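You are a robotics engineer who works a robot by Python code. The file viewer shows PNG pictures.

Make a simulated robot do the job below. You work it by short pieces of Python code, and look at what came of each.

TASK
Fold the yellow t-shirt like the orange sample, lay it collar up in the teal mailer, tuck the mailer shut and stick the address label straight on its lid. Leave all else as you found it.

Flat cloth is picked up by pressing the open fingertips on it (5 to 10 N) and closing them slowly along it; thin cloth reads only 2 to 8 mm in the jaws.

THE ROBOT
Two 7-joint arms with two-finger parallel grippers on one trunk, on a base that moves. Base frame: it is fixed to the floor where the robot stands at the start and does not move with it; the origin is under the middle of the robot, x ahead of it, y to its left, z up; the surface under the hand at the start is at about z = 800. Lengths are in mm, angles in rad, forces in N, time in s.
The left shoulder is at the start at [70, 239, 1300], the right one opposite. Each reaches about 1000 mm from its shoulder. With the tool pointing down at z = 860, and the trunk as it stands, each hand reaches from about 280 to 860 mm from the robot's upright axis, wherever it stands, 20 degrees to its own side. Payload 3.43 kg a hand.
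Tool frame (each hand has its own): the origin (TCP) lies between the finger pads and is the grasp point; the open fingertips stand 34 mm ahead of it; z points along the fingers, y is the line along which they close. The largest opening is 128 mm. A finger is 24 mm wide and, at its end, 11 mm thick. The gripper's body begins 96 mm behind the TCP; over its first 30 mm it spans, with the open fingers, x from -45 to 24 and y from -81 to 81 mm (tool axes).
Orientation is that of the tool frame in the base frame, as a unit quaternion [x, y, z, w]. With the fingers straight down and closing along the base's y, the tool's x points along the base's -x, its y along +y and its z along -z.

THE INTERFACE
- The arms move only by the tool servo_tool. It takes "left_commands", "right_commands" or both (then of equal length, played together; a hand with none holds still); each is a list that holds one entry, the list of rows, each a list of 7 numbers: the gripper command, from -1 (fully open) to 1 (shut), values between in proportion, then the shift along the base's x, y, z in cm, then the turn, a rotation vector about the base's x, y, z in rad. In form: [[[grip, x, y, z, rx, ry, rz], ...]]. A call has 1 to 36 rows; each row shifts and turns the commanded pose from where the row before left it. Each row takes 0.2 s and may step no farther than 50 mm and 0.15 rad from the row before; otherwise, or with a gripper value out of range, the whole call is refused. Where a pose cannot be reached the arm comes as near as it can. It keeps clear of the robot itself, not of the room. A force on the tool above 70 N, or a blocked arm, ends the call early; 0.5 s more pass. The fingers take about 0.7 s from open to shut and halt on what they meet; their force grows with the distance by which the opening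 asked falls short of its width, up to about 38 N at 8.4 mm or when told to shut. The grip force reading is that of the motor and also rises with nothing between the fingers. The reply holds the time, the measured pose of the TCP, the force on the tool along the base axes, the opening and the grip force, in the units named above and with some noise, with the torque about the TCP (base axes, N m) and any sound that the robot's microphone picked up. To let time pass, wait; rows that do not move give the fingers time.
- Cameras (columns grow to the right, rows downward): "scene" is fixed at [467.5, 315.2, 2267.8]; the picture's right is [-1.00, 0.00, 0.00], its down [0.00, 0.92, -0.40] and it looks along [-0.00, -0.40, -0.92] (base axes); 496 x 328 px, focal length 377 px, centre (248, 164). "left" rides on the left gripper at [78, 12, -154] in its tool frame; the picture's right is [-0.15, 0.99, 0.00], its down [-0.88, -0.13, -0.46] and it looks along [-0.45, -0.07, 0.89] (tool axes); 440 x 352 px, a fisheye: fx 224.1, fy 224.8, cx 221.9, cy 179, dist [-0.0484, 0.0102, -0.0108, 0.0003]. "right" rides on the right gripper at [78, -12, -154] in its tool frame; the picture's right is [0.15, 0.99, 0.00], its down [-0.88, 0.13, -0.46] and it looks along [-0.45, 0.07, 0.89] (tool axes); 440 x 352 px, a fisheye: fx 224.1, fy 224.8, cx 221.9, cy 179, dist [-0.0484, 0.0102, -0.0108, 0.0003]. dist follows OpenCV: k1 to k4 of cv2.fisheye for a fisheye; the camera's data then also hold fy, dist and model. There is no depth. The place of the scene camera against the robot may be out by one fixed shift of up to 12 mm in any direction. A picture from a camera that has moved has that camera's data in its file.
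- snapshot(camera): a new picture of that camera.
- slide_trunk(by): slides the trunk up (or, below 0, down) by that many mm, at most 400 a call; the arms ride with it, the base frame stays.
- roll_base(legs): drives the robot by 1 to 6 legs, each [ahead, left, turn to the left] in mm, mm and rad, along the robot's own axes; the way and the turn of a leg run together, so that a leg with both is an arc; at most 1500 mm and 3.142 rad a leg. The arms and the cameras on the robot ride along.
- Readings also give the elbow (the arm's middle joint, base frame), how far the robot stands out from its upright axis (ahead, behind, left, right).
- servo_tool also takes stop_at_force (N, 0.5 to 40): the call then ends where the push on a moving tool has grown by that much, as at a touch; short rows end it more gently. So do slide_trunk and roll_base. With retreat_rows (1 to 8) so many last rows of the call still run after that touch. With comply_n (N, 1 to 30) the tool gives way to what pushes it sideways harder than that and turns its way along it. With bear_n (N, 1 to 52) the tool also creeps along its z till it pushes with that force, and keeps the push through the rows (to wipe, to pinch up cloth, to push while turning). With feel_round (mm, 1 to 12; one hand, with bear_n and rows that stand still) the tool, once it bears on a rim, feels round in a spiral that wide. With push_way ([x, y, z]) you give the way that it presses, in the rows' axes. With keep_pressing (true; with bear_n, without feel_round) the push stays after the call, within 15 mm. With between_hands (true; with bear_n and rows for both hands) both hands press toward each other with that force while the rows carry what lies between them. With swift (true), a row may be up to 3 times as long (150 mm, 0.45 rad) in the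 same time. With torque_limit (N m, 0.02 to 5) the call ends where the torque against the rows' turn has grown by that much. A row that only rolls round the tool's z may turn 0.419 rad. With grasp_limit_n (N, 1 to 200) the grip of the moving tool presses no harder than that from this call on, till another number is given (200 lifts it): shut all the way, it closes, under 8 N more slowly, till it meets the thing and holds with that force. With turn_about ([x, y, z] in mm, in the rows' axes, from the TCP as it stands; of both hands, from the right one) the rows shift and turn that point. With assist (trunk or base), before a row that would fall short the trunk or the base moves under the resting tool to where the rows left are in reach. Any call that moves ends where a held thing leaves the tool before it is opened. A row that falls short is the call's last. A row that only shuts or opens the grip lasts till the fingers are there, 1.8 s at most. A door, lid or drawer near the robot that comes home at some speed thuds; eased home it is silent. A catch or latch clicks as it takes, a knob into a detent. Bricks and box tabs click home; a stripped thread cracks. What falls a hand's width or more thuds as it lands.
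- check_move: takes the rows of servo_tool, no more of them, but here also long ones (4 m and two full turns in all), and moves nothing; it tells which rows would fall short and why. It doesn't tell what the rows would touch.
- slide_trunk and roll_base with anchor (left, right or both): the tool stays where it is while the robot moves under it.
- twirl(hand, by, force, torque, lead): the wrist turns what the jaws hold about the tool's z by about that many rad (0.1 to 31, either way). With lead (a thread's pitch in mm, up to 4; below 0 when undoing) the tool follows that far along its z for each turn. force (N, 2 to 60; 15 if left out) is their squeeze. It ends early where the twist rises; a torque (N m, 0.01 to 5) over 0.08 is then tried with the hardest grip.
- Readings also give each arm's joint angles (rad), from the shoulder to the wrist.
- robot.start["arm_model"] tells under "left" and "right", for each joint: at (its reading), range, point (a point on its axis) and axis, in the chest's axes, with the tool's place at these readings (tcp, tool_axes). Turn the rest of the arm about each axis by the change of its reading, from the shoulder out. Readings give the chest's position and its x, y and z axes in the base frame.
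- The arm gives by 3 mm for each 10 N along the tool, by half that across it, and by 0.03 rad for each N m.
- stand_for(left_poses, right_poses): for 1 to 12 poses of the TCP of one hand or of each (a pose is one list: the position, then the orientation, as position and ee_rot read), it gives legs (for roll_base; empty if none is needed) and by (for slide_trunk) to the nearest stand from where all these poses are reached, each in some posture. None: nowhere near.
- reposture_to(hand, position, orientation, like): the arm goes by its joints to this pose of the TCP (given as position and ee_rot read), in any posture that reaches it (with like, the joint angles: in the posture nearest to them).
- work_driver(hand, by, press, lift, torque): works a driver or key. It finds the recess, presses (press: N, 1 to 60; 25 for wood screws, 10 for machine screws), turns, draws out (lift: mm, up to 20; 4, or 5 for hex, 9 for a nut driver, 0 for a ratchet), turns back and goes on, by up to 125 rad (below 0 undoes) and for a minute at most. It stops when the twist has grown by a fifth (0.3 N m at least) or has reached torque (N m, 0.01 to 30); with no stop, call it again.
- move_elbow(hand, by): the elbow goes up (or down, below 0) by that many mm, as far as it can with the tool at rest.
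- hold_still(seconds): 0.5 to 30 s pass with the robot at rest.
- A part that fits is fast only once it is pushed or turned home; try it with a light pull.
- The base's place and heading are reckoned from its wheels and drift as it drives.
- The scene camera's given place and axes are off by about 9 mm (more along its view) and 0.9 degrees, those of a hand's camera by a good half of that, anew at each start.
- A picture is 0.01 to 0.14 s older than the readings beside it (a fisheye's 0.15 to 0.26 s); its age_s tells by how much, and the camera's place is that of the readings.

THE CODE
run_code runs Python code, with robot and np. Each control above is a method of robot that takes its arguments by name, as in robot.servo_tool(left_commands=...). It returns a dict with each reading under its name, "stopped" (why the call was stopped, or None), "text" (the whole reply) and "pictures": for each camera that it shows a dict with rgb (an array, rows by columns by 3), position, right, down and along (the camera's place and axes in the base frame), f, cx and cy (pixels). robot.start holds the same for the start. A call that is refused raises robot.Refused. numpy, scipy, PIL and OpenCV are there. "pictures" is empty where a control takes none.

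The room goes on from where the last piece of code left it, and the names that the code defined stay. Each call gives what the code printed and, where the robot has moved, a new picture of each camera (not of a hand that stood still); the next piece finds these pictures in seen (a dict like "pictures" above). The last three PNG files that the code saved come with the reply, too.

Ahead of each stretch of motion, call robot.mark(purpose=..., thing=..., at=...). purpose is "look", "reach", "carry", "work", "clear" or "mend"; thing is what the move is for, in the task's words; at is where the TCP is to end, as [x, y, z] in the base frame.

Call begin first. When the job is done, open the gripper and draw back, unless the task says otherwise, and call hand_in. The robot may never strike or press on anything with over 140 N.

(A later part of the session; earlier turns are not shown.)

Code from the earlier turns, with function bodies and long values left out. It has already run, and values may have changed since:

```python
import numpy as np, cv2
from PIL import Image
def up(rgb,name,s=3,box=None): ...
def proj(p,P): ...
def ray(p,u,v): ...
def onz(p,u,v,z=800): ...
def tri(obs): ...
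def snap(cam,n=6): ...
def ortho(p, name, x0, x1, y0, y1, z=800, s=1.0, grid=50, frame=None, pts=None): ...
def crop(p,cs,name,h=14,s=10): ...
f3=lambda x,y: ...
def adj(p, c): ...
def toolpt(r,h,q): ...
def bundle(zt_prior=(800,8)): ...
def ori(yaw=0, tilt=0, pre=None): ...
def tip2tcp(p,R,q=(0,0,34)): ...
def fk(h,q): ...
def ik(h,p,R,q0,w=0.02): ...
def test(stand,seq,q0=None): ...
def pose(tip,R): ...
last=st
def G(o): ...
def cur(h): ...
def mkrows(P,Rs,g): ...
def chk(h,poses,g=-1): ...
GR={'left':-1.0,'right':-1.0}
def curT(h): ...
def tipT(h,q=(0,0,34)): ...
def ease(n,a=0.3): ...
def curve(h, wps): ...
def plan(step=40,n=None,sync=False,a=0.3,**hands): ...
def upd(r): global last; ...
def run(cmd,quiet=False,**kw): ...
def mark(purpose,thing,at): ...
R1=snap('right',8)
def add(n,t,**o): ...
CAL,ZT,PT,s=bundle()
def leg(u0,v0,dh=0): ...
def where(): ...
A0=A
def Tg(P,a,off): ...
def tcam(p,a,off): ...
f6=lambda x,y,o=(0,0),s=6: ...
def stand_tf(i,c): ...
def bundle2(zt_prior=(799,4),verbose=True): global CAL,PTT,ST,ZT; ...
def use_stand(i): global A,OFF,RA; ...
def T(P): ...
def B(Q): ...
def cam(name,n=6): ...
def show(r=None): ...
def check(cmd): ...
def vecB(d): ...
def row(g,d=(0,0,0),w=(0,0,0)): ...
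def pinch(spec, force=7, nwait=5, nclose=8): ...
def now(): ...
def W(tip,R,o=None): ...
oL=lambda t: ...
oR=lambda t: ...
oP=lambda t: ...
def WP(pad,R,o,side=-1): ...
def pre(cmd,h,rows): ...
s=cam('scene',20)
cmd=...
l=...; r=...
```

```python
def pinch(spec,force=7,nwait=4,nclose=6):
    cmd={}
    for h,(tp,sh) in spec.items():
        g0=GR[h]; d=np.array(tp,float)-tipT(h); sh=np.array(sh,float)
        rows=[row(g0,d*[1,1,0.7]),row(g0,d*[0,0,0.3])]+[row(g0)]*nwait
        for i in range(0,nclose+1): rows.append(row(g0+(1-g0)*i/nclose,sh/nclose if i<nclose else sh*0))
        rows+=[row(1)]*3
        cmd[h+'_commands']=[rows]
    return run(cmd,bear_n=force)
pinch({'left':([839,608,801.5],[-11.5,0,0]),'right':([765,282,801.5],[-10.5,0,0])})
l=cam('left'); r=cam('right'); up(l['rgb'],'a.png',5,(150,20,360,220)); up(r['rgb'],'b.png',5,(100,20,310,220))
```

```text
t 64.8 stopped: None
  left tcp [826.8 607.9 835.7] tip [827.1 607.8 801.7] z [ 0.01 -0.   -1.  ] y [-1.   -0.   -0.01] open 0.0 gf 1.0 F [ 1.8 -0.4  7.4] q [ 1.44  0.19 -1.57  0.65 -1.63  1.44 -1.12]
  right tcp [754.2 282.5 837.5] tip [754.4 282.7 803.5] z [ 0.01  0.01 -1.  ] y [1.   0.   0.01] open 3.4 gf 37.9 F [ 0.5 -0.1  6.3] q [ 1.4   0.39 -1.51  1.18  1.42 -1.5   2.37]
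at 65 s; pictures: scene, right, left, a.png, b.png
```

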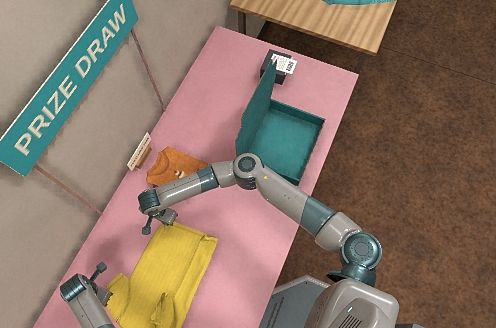

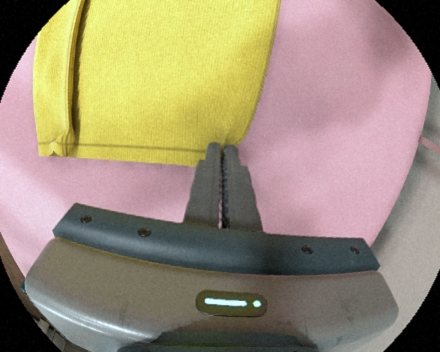

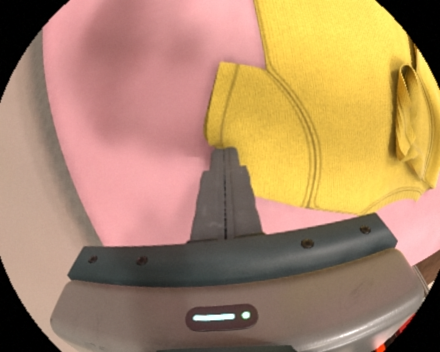

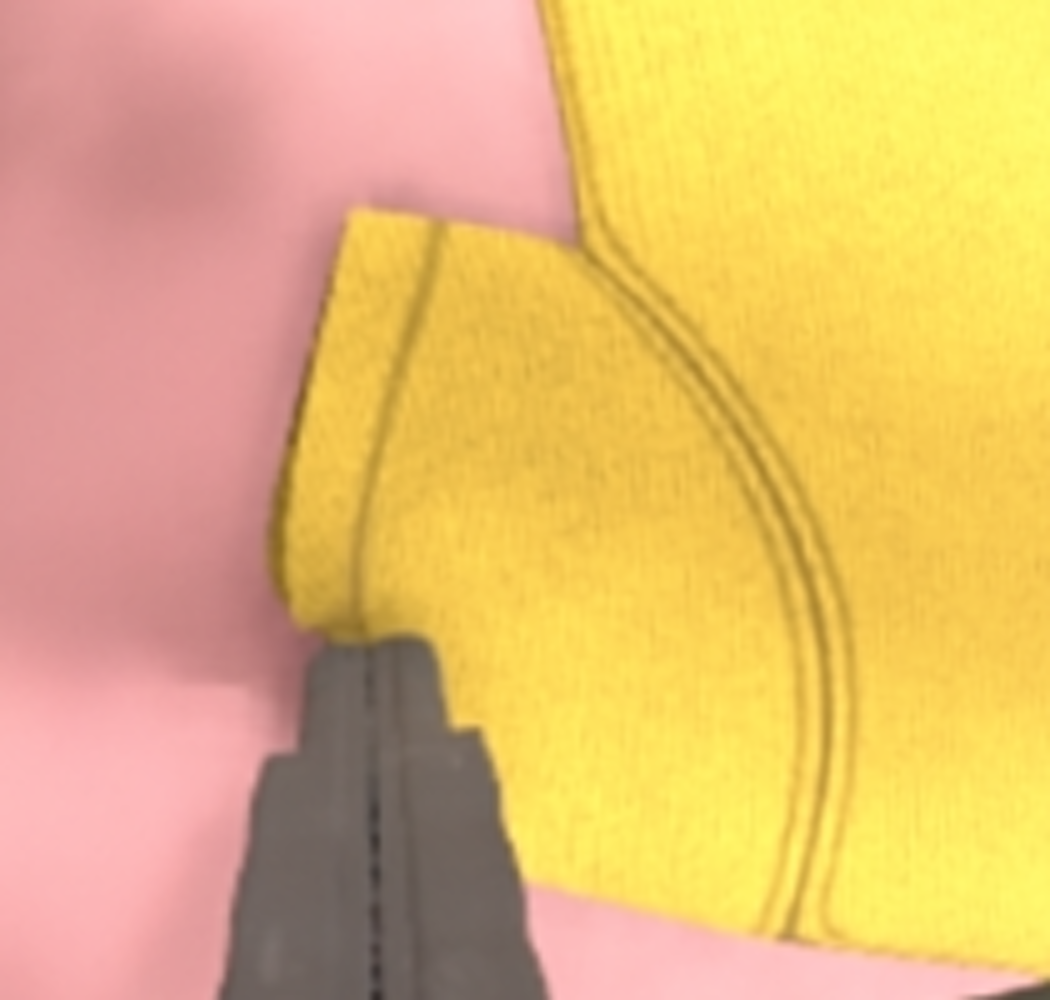

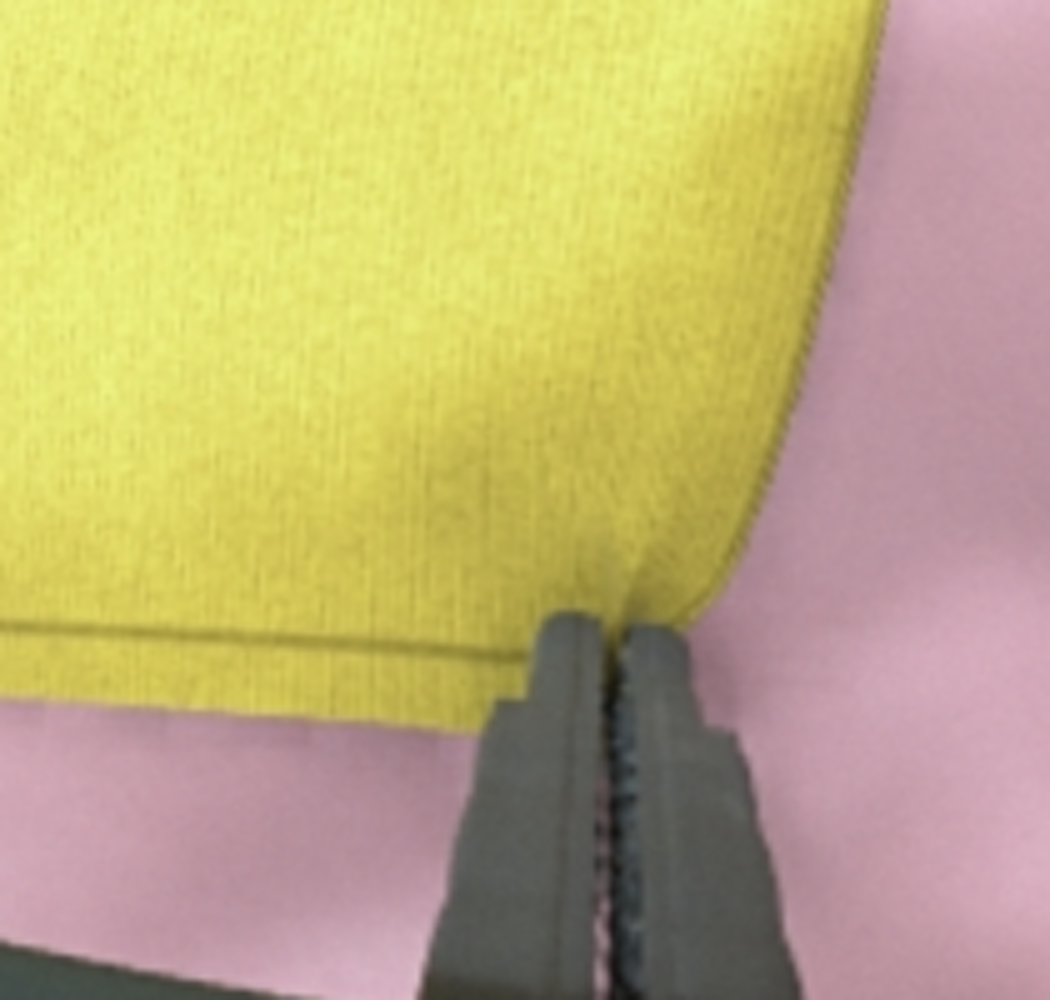

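```python
mark('mend','yellow t-shirt',[832,606,835])
run(plan(step=10,left=[W([828,608,813],oL(0),4),W([832,606,816],oL(0),36)]))
l=cam('left',10); up(l['rgb'],'a.png',6,(170,40,340,220)); ortho(l,'b.png',740,900,500,700,z=801,s=5,grid=20)
```

```text
t 66.7 stopped: None
  left tcp [832.7 605.4 846.7] tip [832.3 605.5 812.7] z [-0.01  0.   -1.  ] y [-1.    0.    0.01] open 36.3 gf 0.1 F [-0.5  0.2 -0.7] q [ 1.46  0.14 -1.57  0.55 -1.62  1.48 -1.17]
  right tcp [754.2 282.5 837.5] tip [754.4 282.7 803.5] z [ 0.01  0.01 -1.  ] y [1.   0.   0.01] open 3.2 gf 38.3 F [ 0.5 -0.6  6.8] q [ 1.4   0.39 -1.51  1.19  1.42 -1.5   2.37]
at 67 s; pictures: scene, left, a.png, b.png
```

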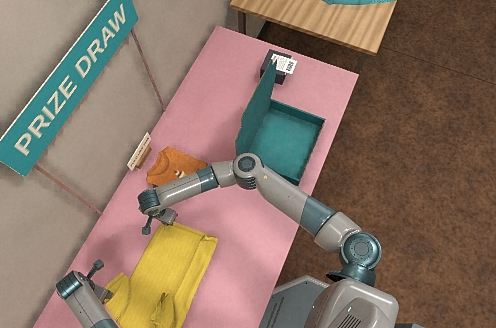

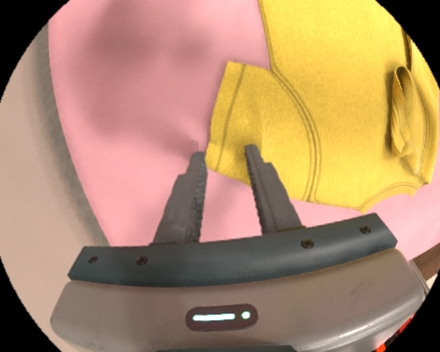

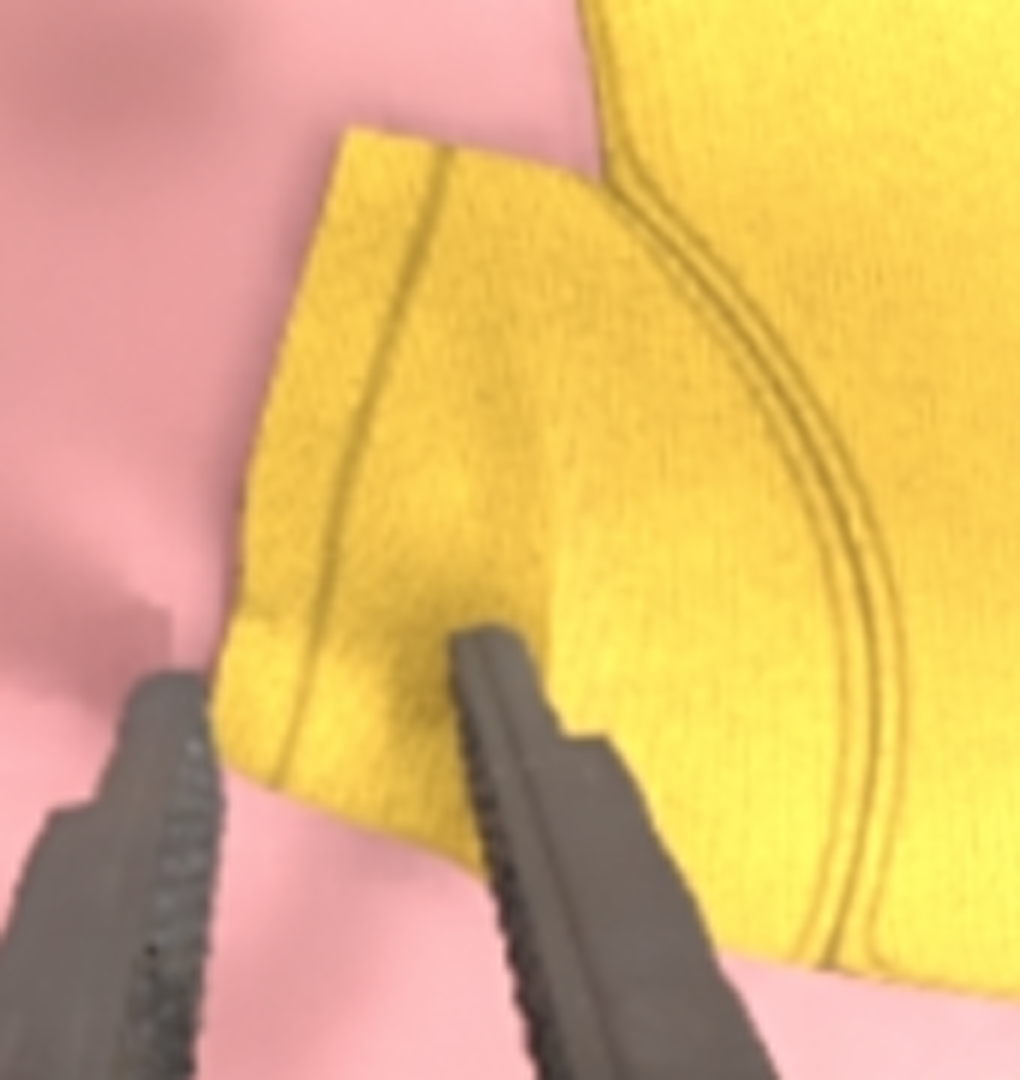

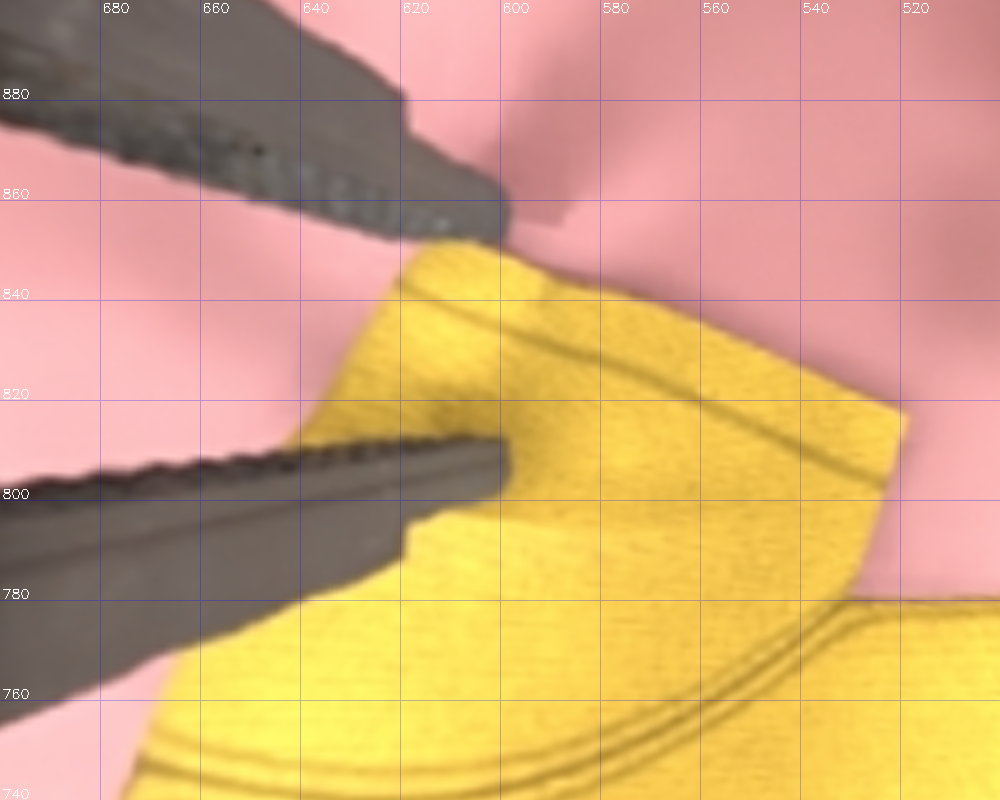

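```python
pinch({'left':([825,604,801.5],[-17,0,0])},nwait=3,nclose=7)
l=cam('left'); up(l['rgb'],'a.png',5,(150,20,360,220)); ortho(l,'b.png',480,880,480,740,z=802,s=2.8,grid=20); s=cam('scene',10); ortho(s,'c.png',460,900,240,740,z=805,s=2.4,grid=20)
```

```text
t 74.8 stopped: None
  left tcp [808.1 604.8 835.7] tip [808.1 605.  801.7] z [ 0.  0. -1.] y [-1. -0. -0.] open 4.9 gf 4.7 F [ 2.3 -0.3  6.8] q [ 1.44  0.25 -1.58  0.81 -1.64  1.45 -1.01]
  right tcp [753.6 282.6 837.5] tip [753.8 282.8 803.5] z [ 0.01  0.01 -1.  ] y [1.   0.   0.01] open 3.2 gf 38.5 F [-0.2 -0.5  6.3] q [ 1.4   0.39 -1.51  1.18  1.42 -1.5   2.37]
at 75 s; pictures: scene, left, a.png, b.png, c.png
```

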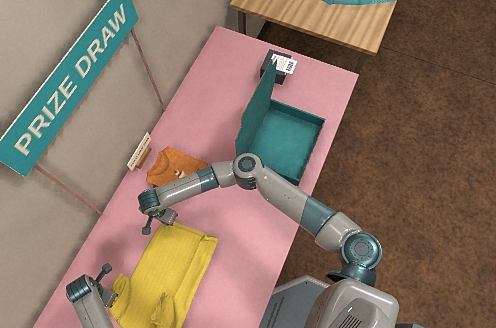

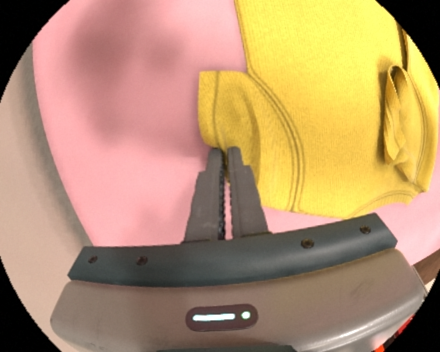

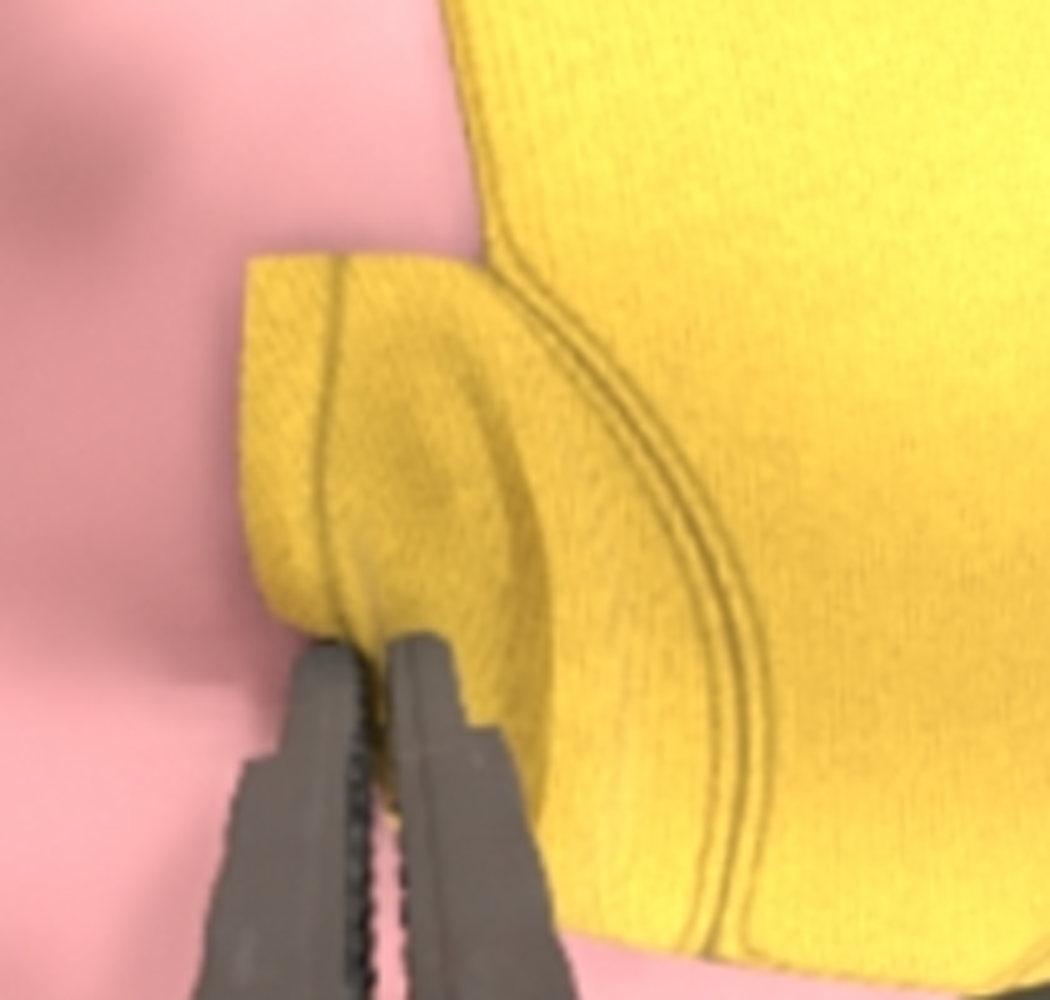

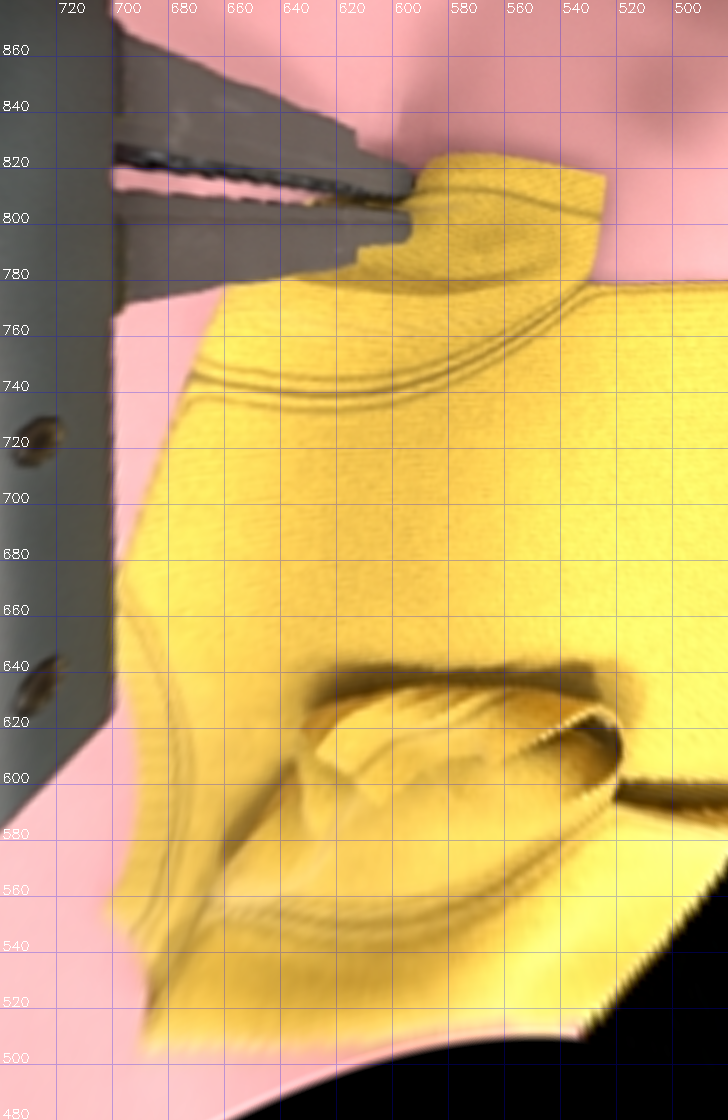

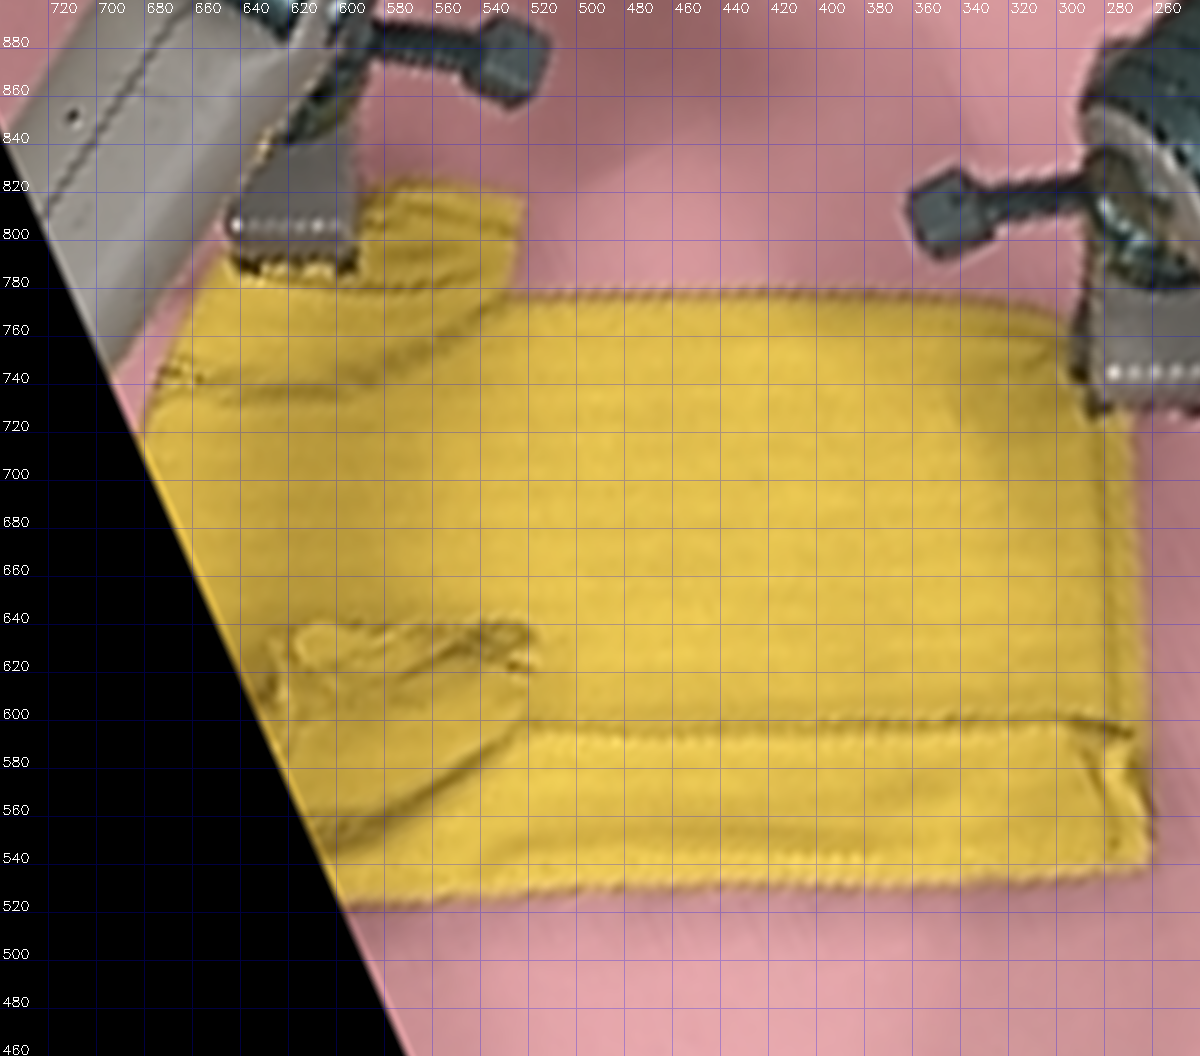

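```python
cmd=plan(step=22,sync=True,left=[W([785,605,848],oL(-5)),W([700,605,895],oL(-20)),W([622,605,860],oL(-36)),W([597,605,825],oL(-45))],
 right=[W([746,283,821],oP(-8)),W([716,283,838],oP(-25)),W([693,283,827],oP(-42)),W([684,283,816],oP(-50))])
pre(cmd,'left',[row(1)]); pre(cmd,'right',[row(1)])
if check(cmd):
    mark('work','yellow t-shirt',tip2tcp([597,605,825],oL(-45))); run(cmd); print(T(last['right_elbow']),T(last['left_elbow']))
    l=cam('left'); r=cam('right'); s=cam('scene',10); up(l['rgb'],'a.png',4,(80,0,360,250)); up(r['rgb'],'b.png',4,(80,0,360,250)); ortho(s,'c.png',460,820,240,740,z=805,s=2.6,grid=20)
```

```text
20 rows: every row is in reach
t 80.1 stopped: None
  left tcp [572.9 604.8 844.3] tip [596.6 604.9 819.9] z [ 0.7   0.   -0.72] y [-0.72  0.   -0.7 ] open 3.4 gf 38.3 F [-1.3 -0.5 -0.6] q [ 1.3   0.73 -1.78  2.36 -2.77  1.55  0.16]
  right tcp [658.3 282.5 834.9] tip [684.2 282.5 813. ] z [ 0.76 -0.   -0.65] y [0.65 0.   0.76] open 2.9 gf 38.4 F [3.7 1.9 1.8] q [ 0.99  0.67 -1.38  2.13  0.23 -1.49  2.97]
[389.16 -44.09 978.  ] [ 406.919  938.018 1070.   ]
at 80 s; pictures: scene, right, left, a.png, b.png, c.png
```

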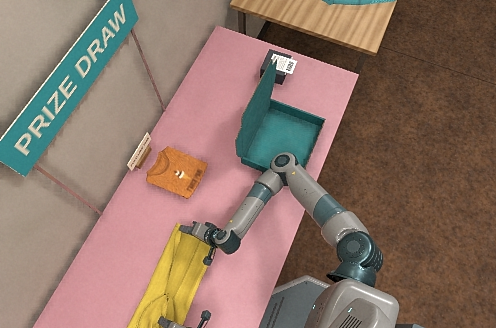

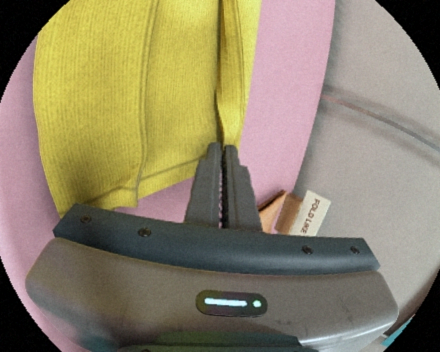

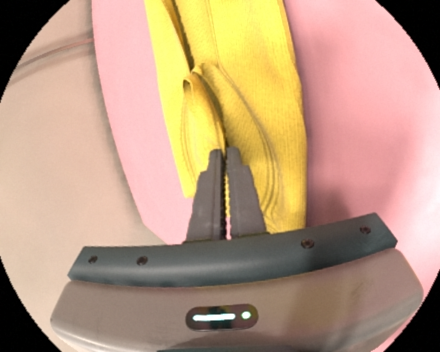

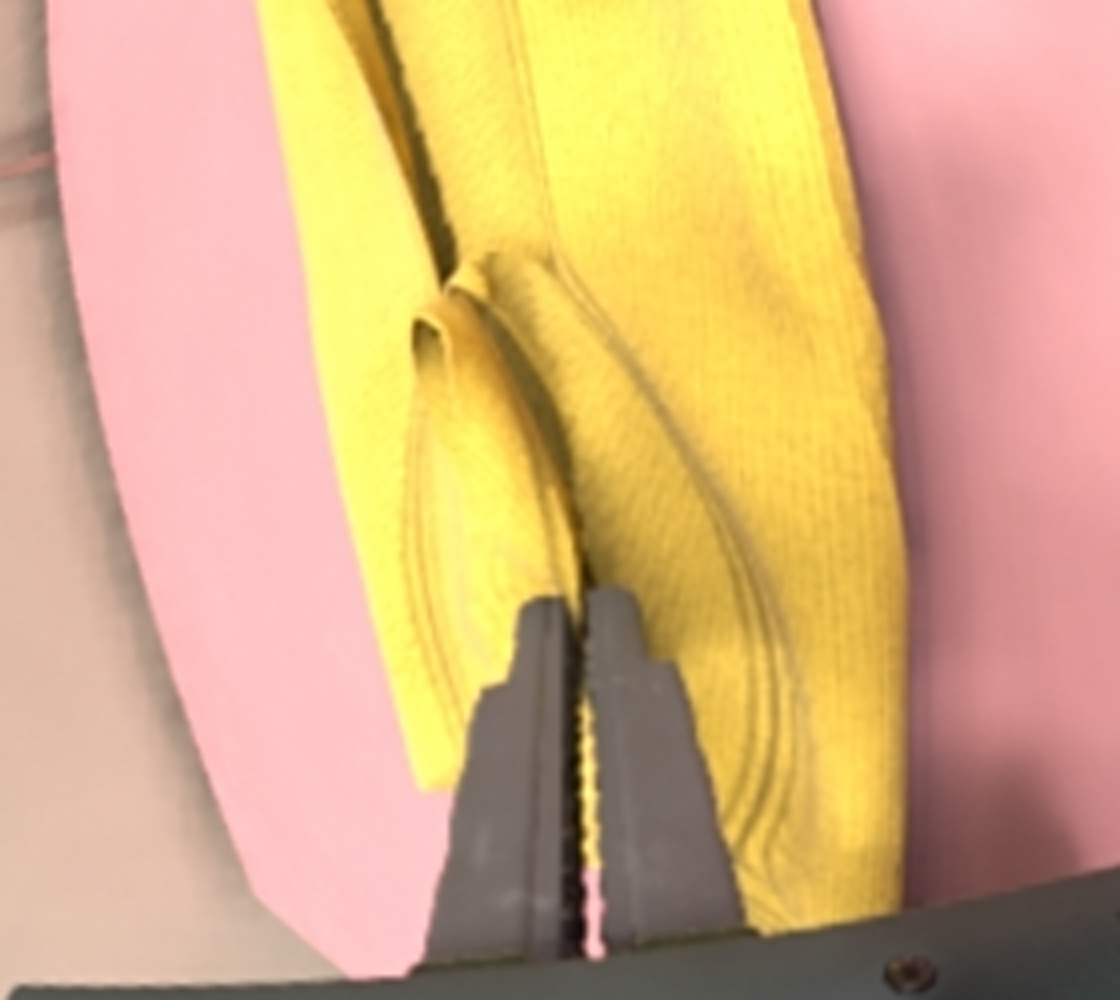

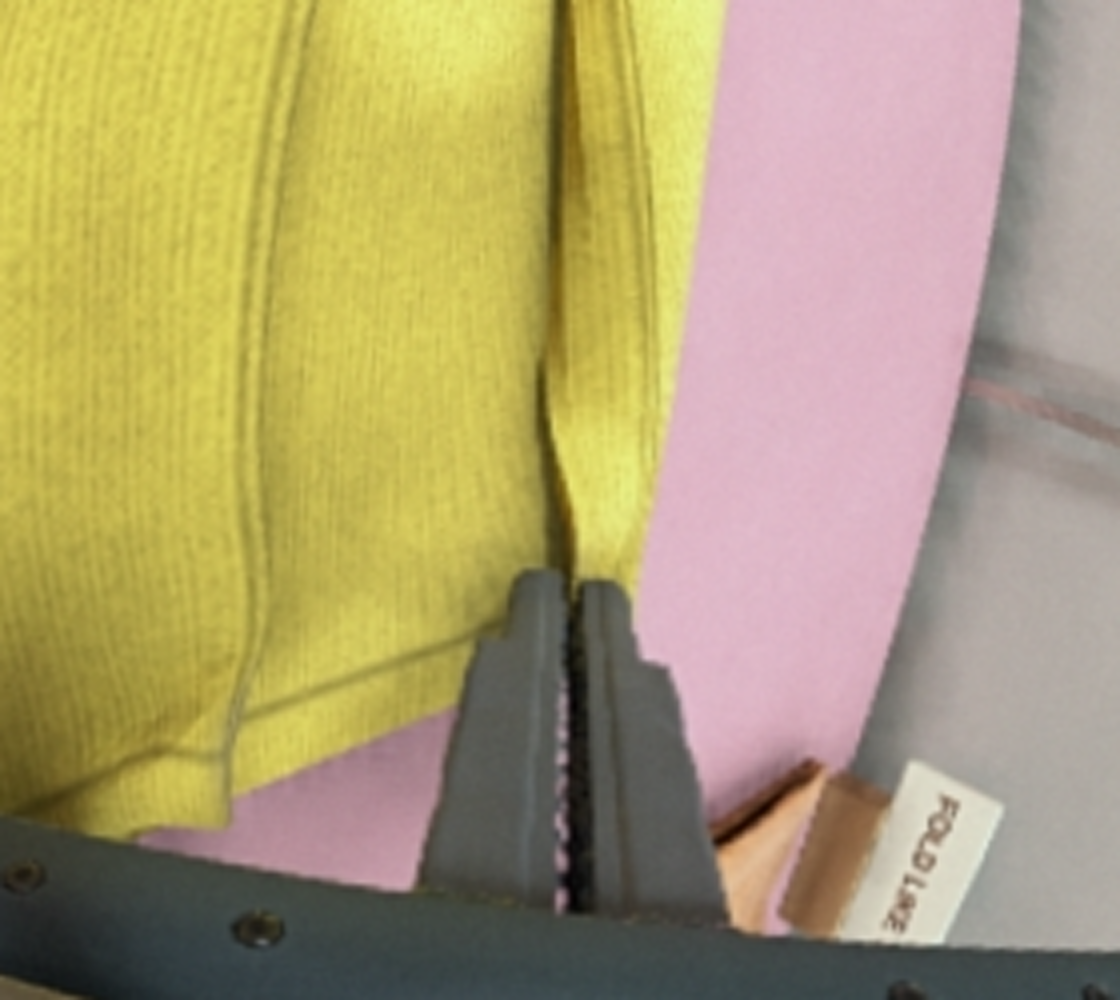

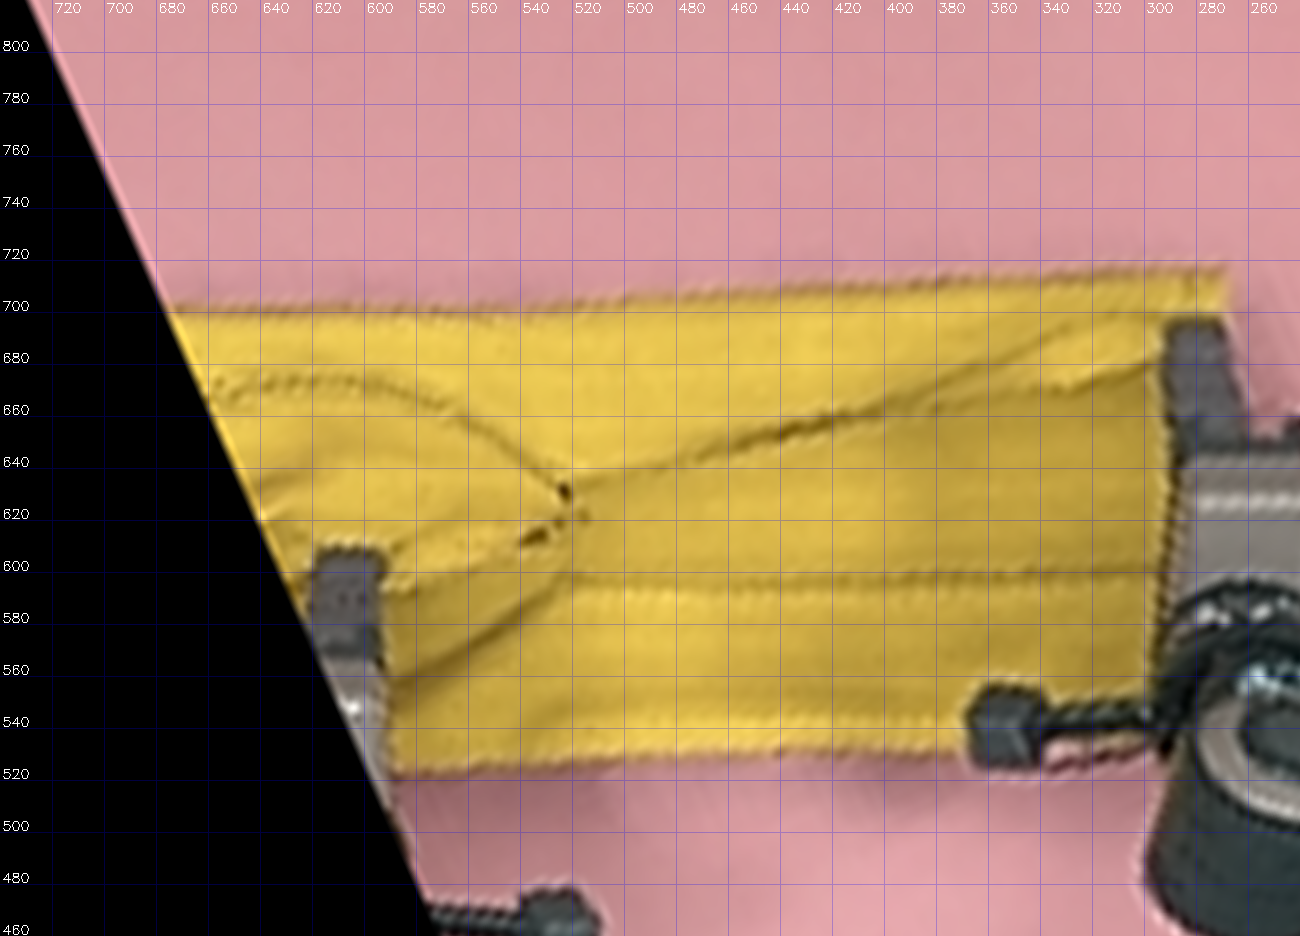

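```python
run(plan(step=8,sync=True,left=[W([589,605,821],oL(-45))],right=[W([673,282,812],oP(-50))]),quiet=True)
mark('clear','yellow t-shirt',[540,605,910])
cmd=plan(step=20,sync=True,right=[W([652,282,826],oP(-46),16),W([632,284,866],oP(-25),30)],left=[W([568,605,832],oL(-41),18),W([555,610,880],oL(-22),30)])
pre(cmd,'right',[row(G(12),(-1,0,3)),row(G(14))]); pre(cmd,'left',[row(G(14),(-1,0,3)),row(G(16))])
for h in('left','right'):
    for rw in cmd[h+'_commands'][0][2:]: rw[0]=min(rw[0],G(16))
if check(cmd):
    run(cmd); l=cam('left'); r=cam('right'); s=cam('scene',10); up(l['rgb'],'a.png',4,(80,0,360,250)); up(r['rgb'],'b.png',4,(80,0,360,250)); ortho(s,'c.png',460,820,240,740,z=805,s=2.6,grid=20)
```

```text
12 rows: every row is in reach
t 84.2 stopped: None
  left tcp [541.1 609.8 915. ] tip [553.8 609.8 883.5] z [ 0.37 -0.   -0.93] y [-0.93  0.   -0.37] open 29.4 gf 0.0 F [-0.5 -0.2 -1.2] q [ 1.51  0.76 -1.61  2.33 -2.04  1.54  0.  ]
  right tcp [616.2 283.8 899.2] tip [630.3 284.  868.3] z [ 0.42  0.   -0.91] y [0.91 0.   0.42] open 29.6 gf 0.0 F [ 0.9  1.  -1.2] q [ 0.98  0.56 -0.96  2.12  0.81 -1.89  2.73]
at 84 s; pictures: scene, right, left, a.png, b.png, c.png
```

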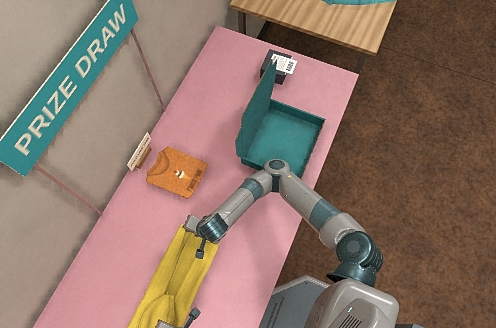

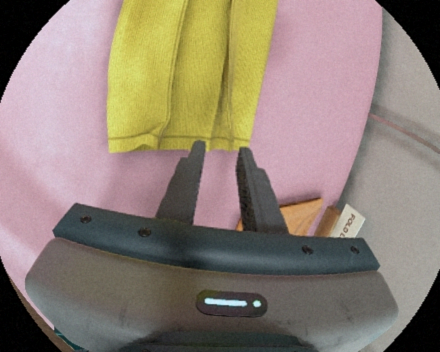

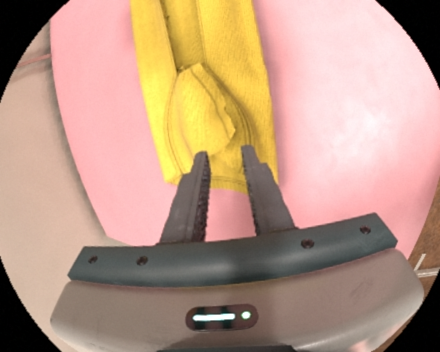

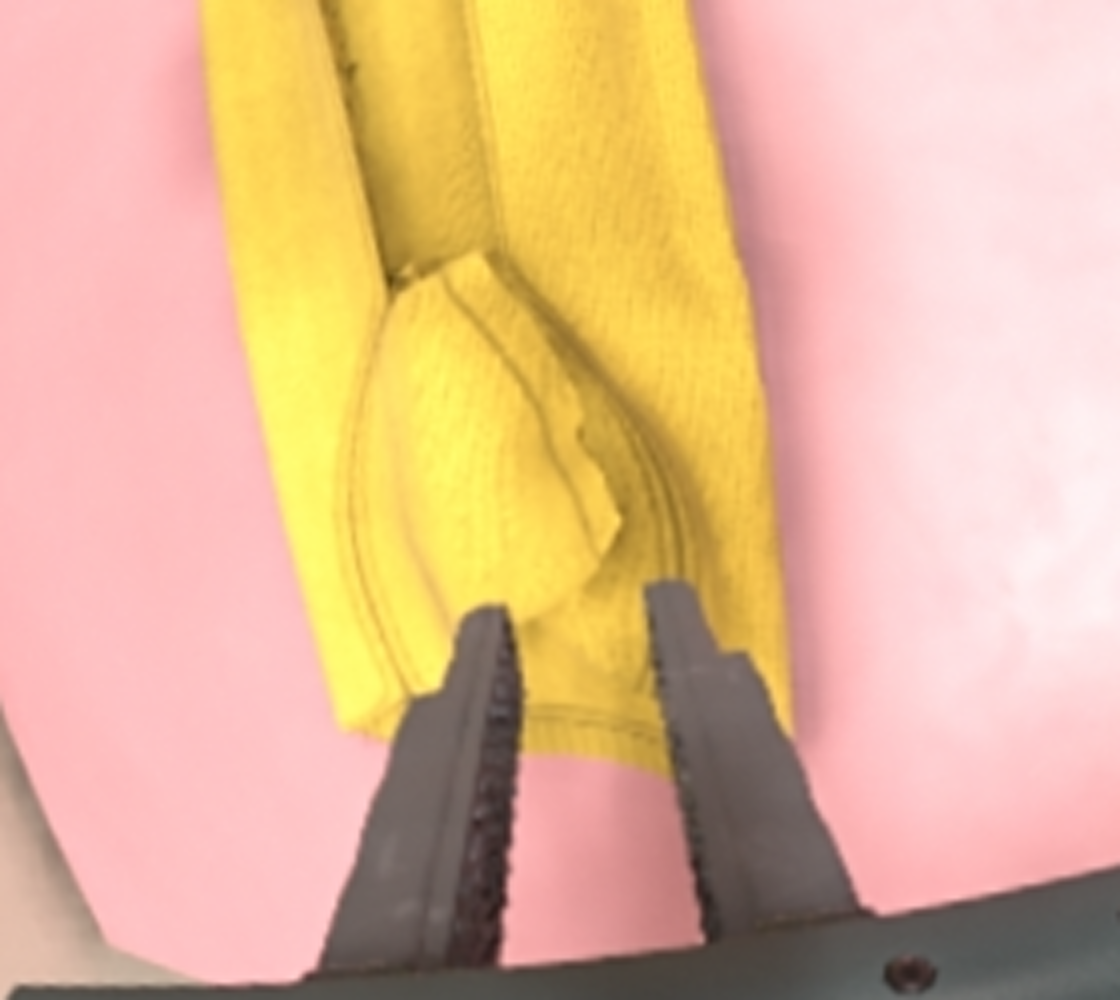

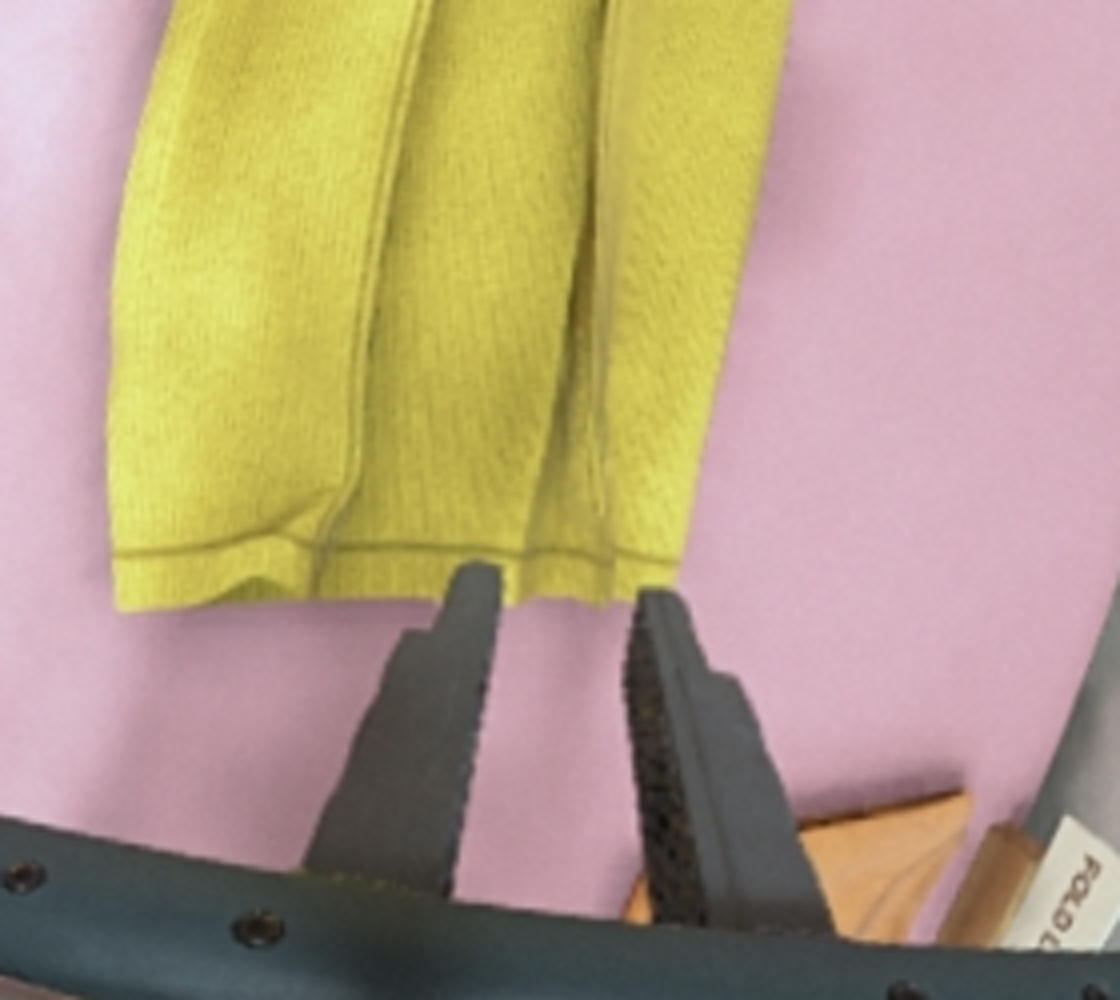

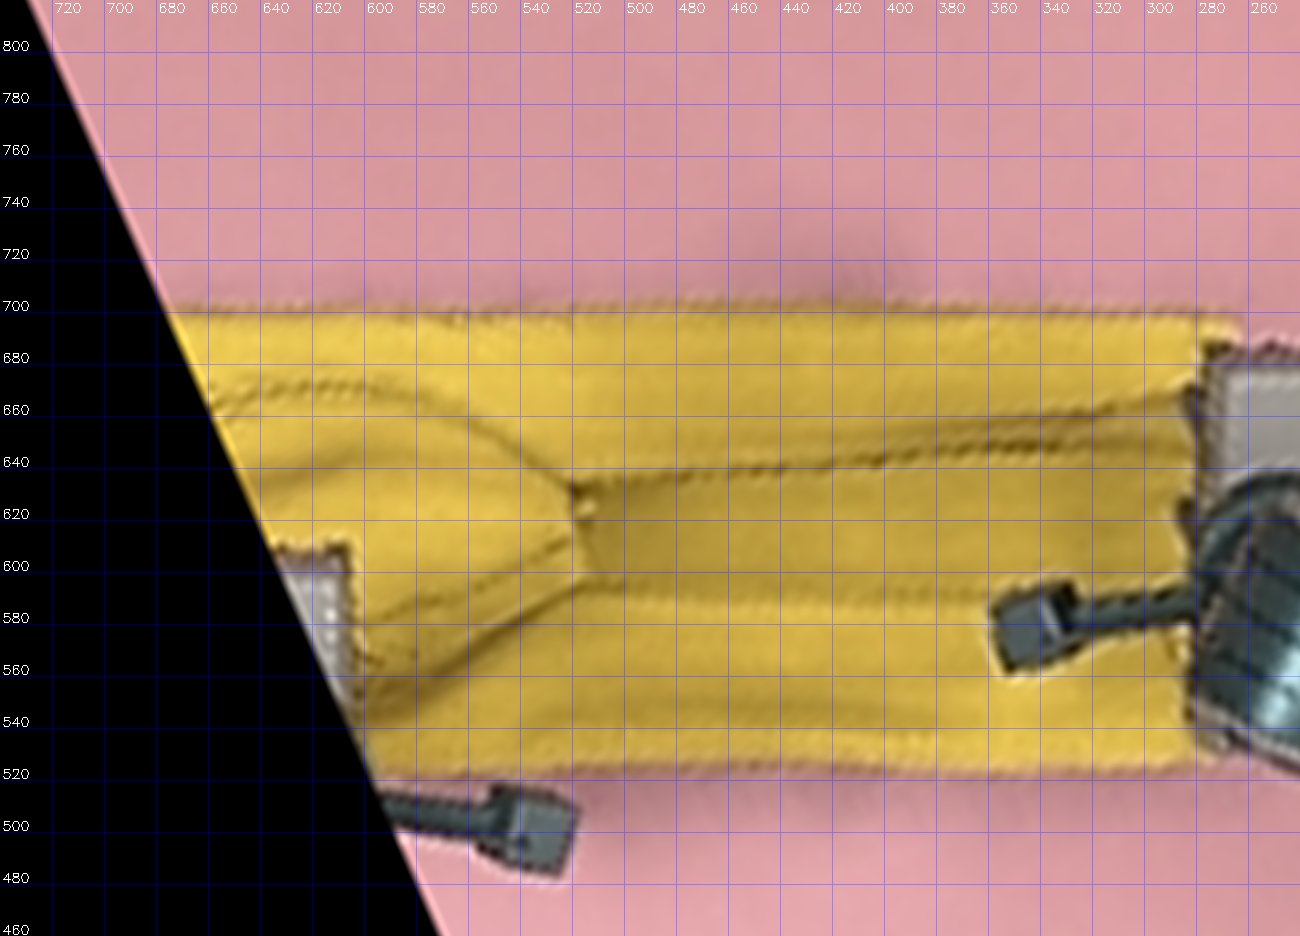

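```python
r=cam('right',16); up(r['rgb'],'a.png',9,(225,175,375,250))
r1=tcam(adj(R1,CAL['right']),A0,0)
a=ortho(r1,None,680,960,-50,210,z=806,s=2.6,grid=20); s=cam('scene',24); b=ortho(s,None,680,960,-50,210,z=806,s=2.6,grid=20)
Image.fromarray(np.hstack([a,b])).save('b.png')
l=cam('left',10); ortho(l,'c.png',480,740,460,760,z=805,s=3.6,grid=20)
```

```text
at 84 s; pictures: a.png, b.png, c.png
```

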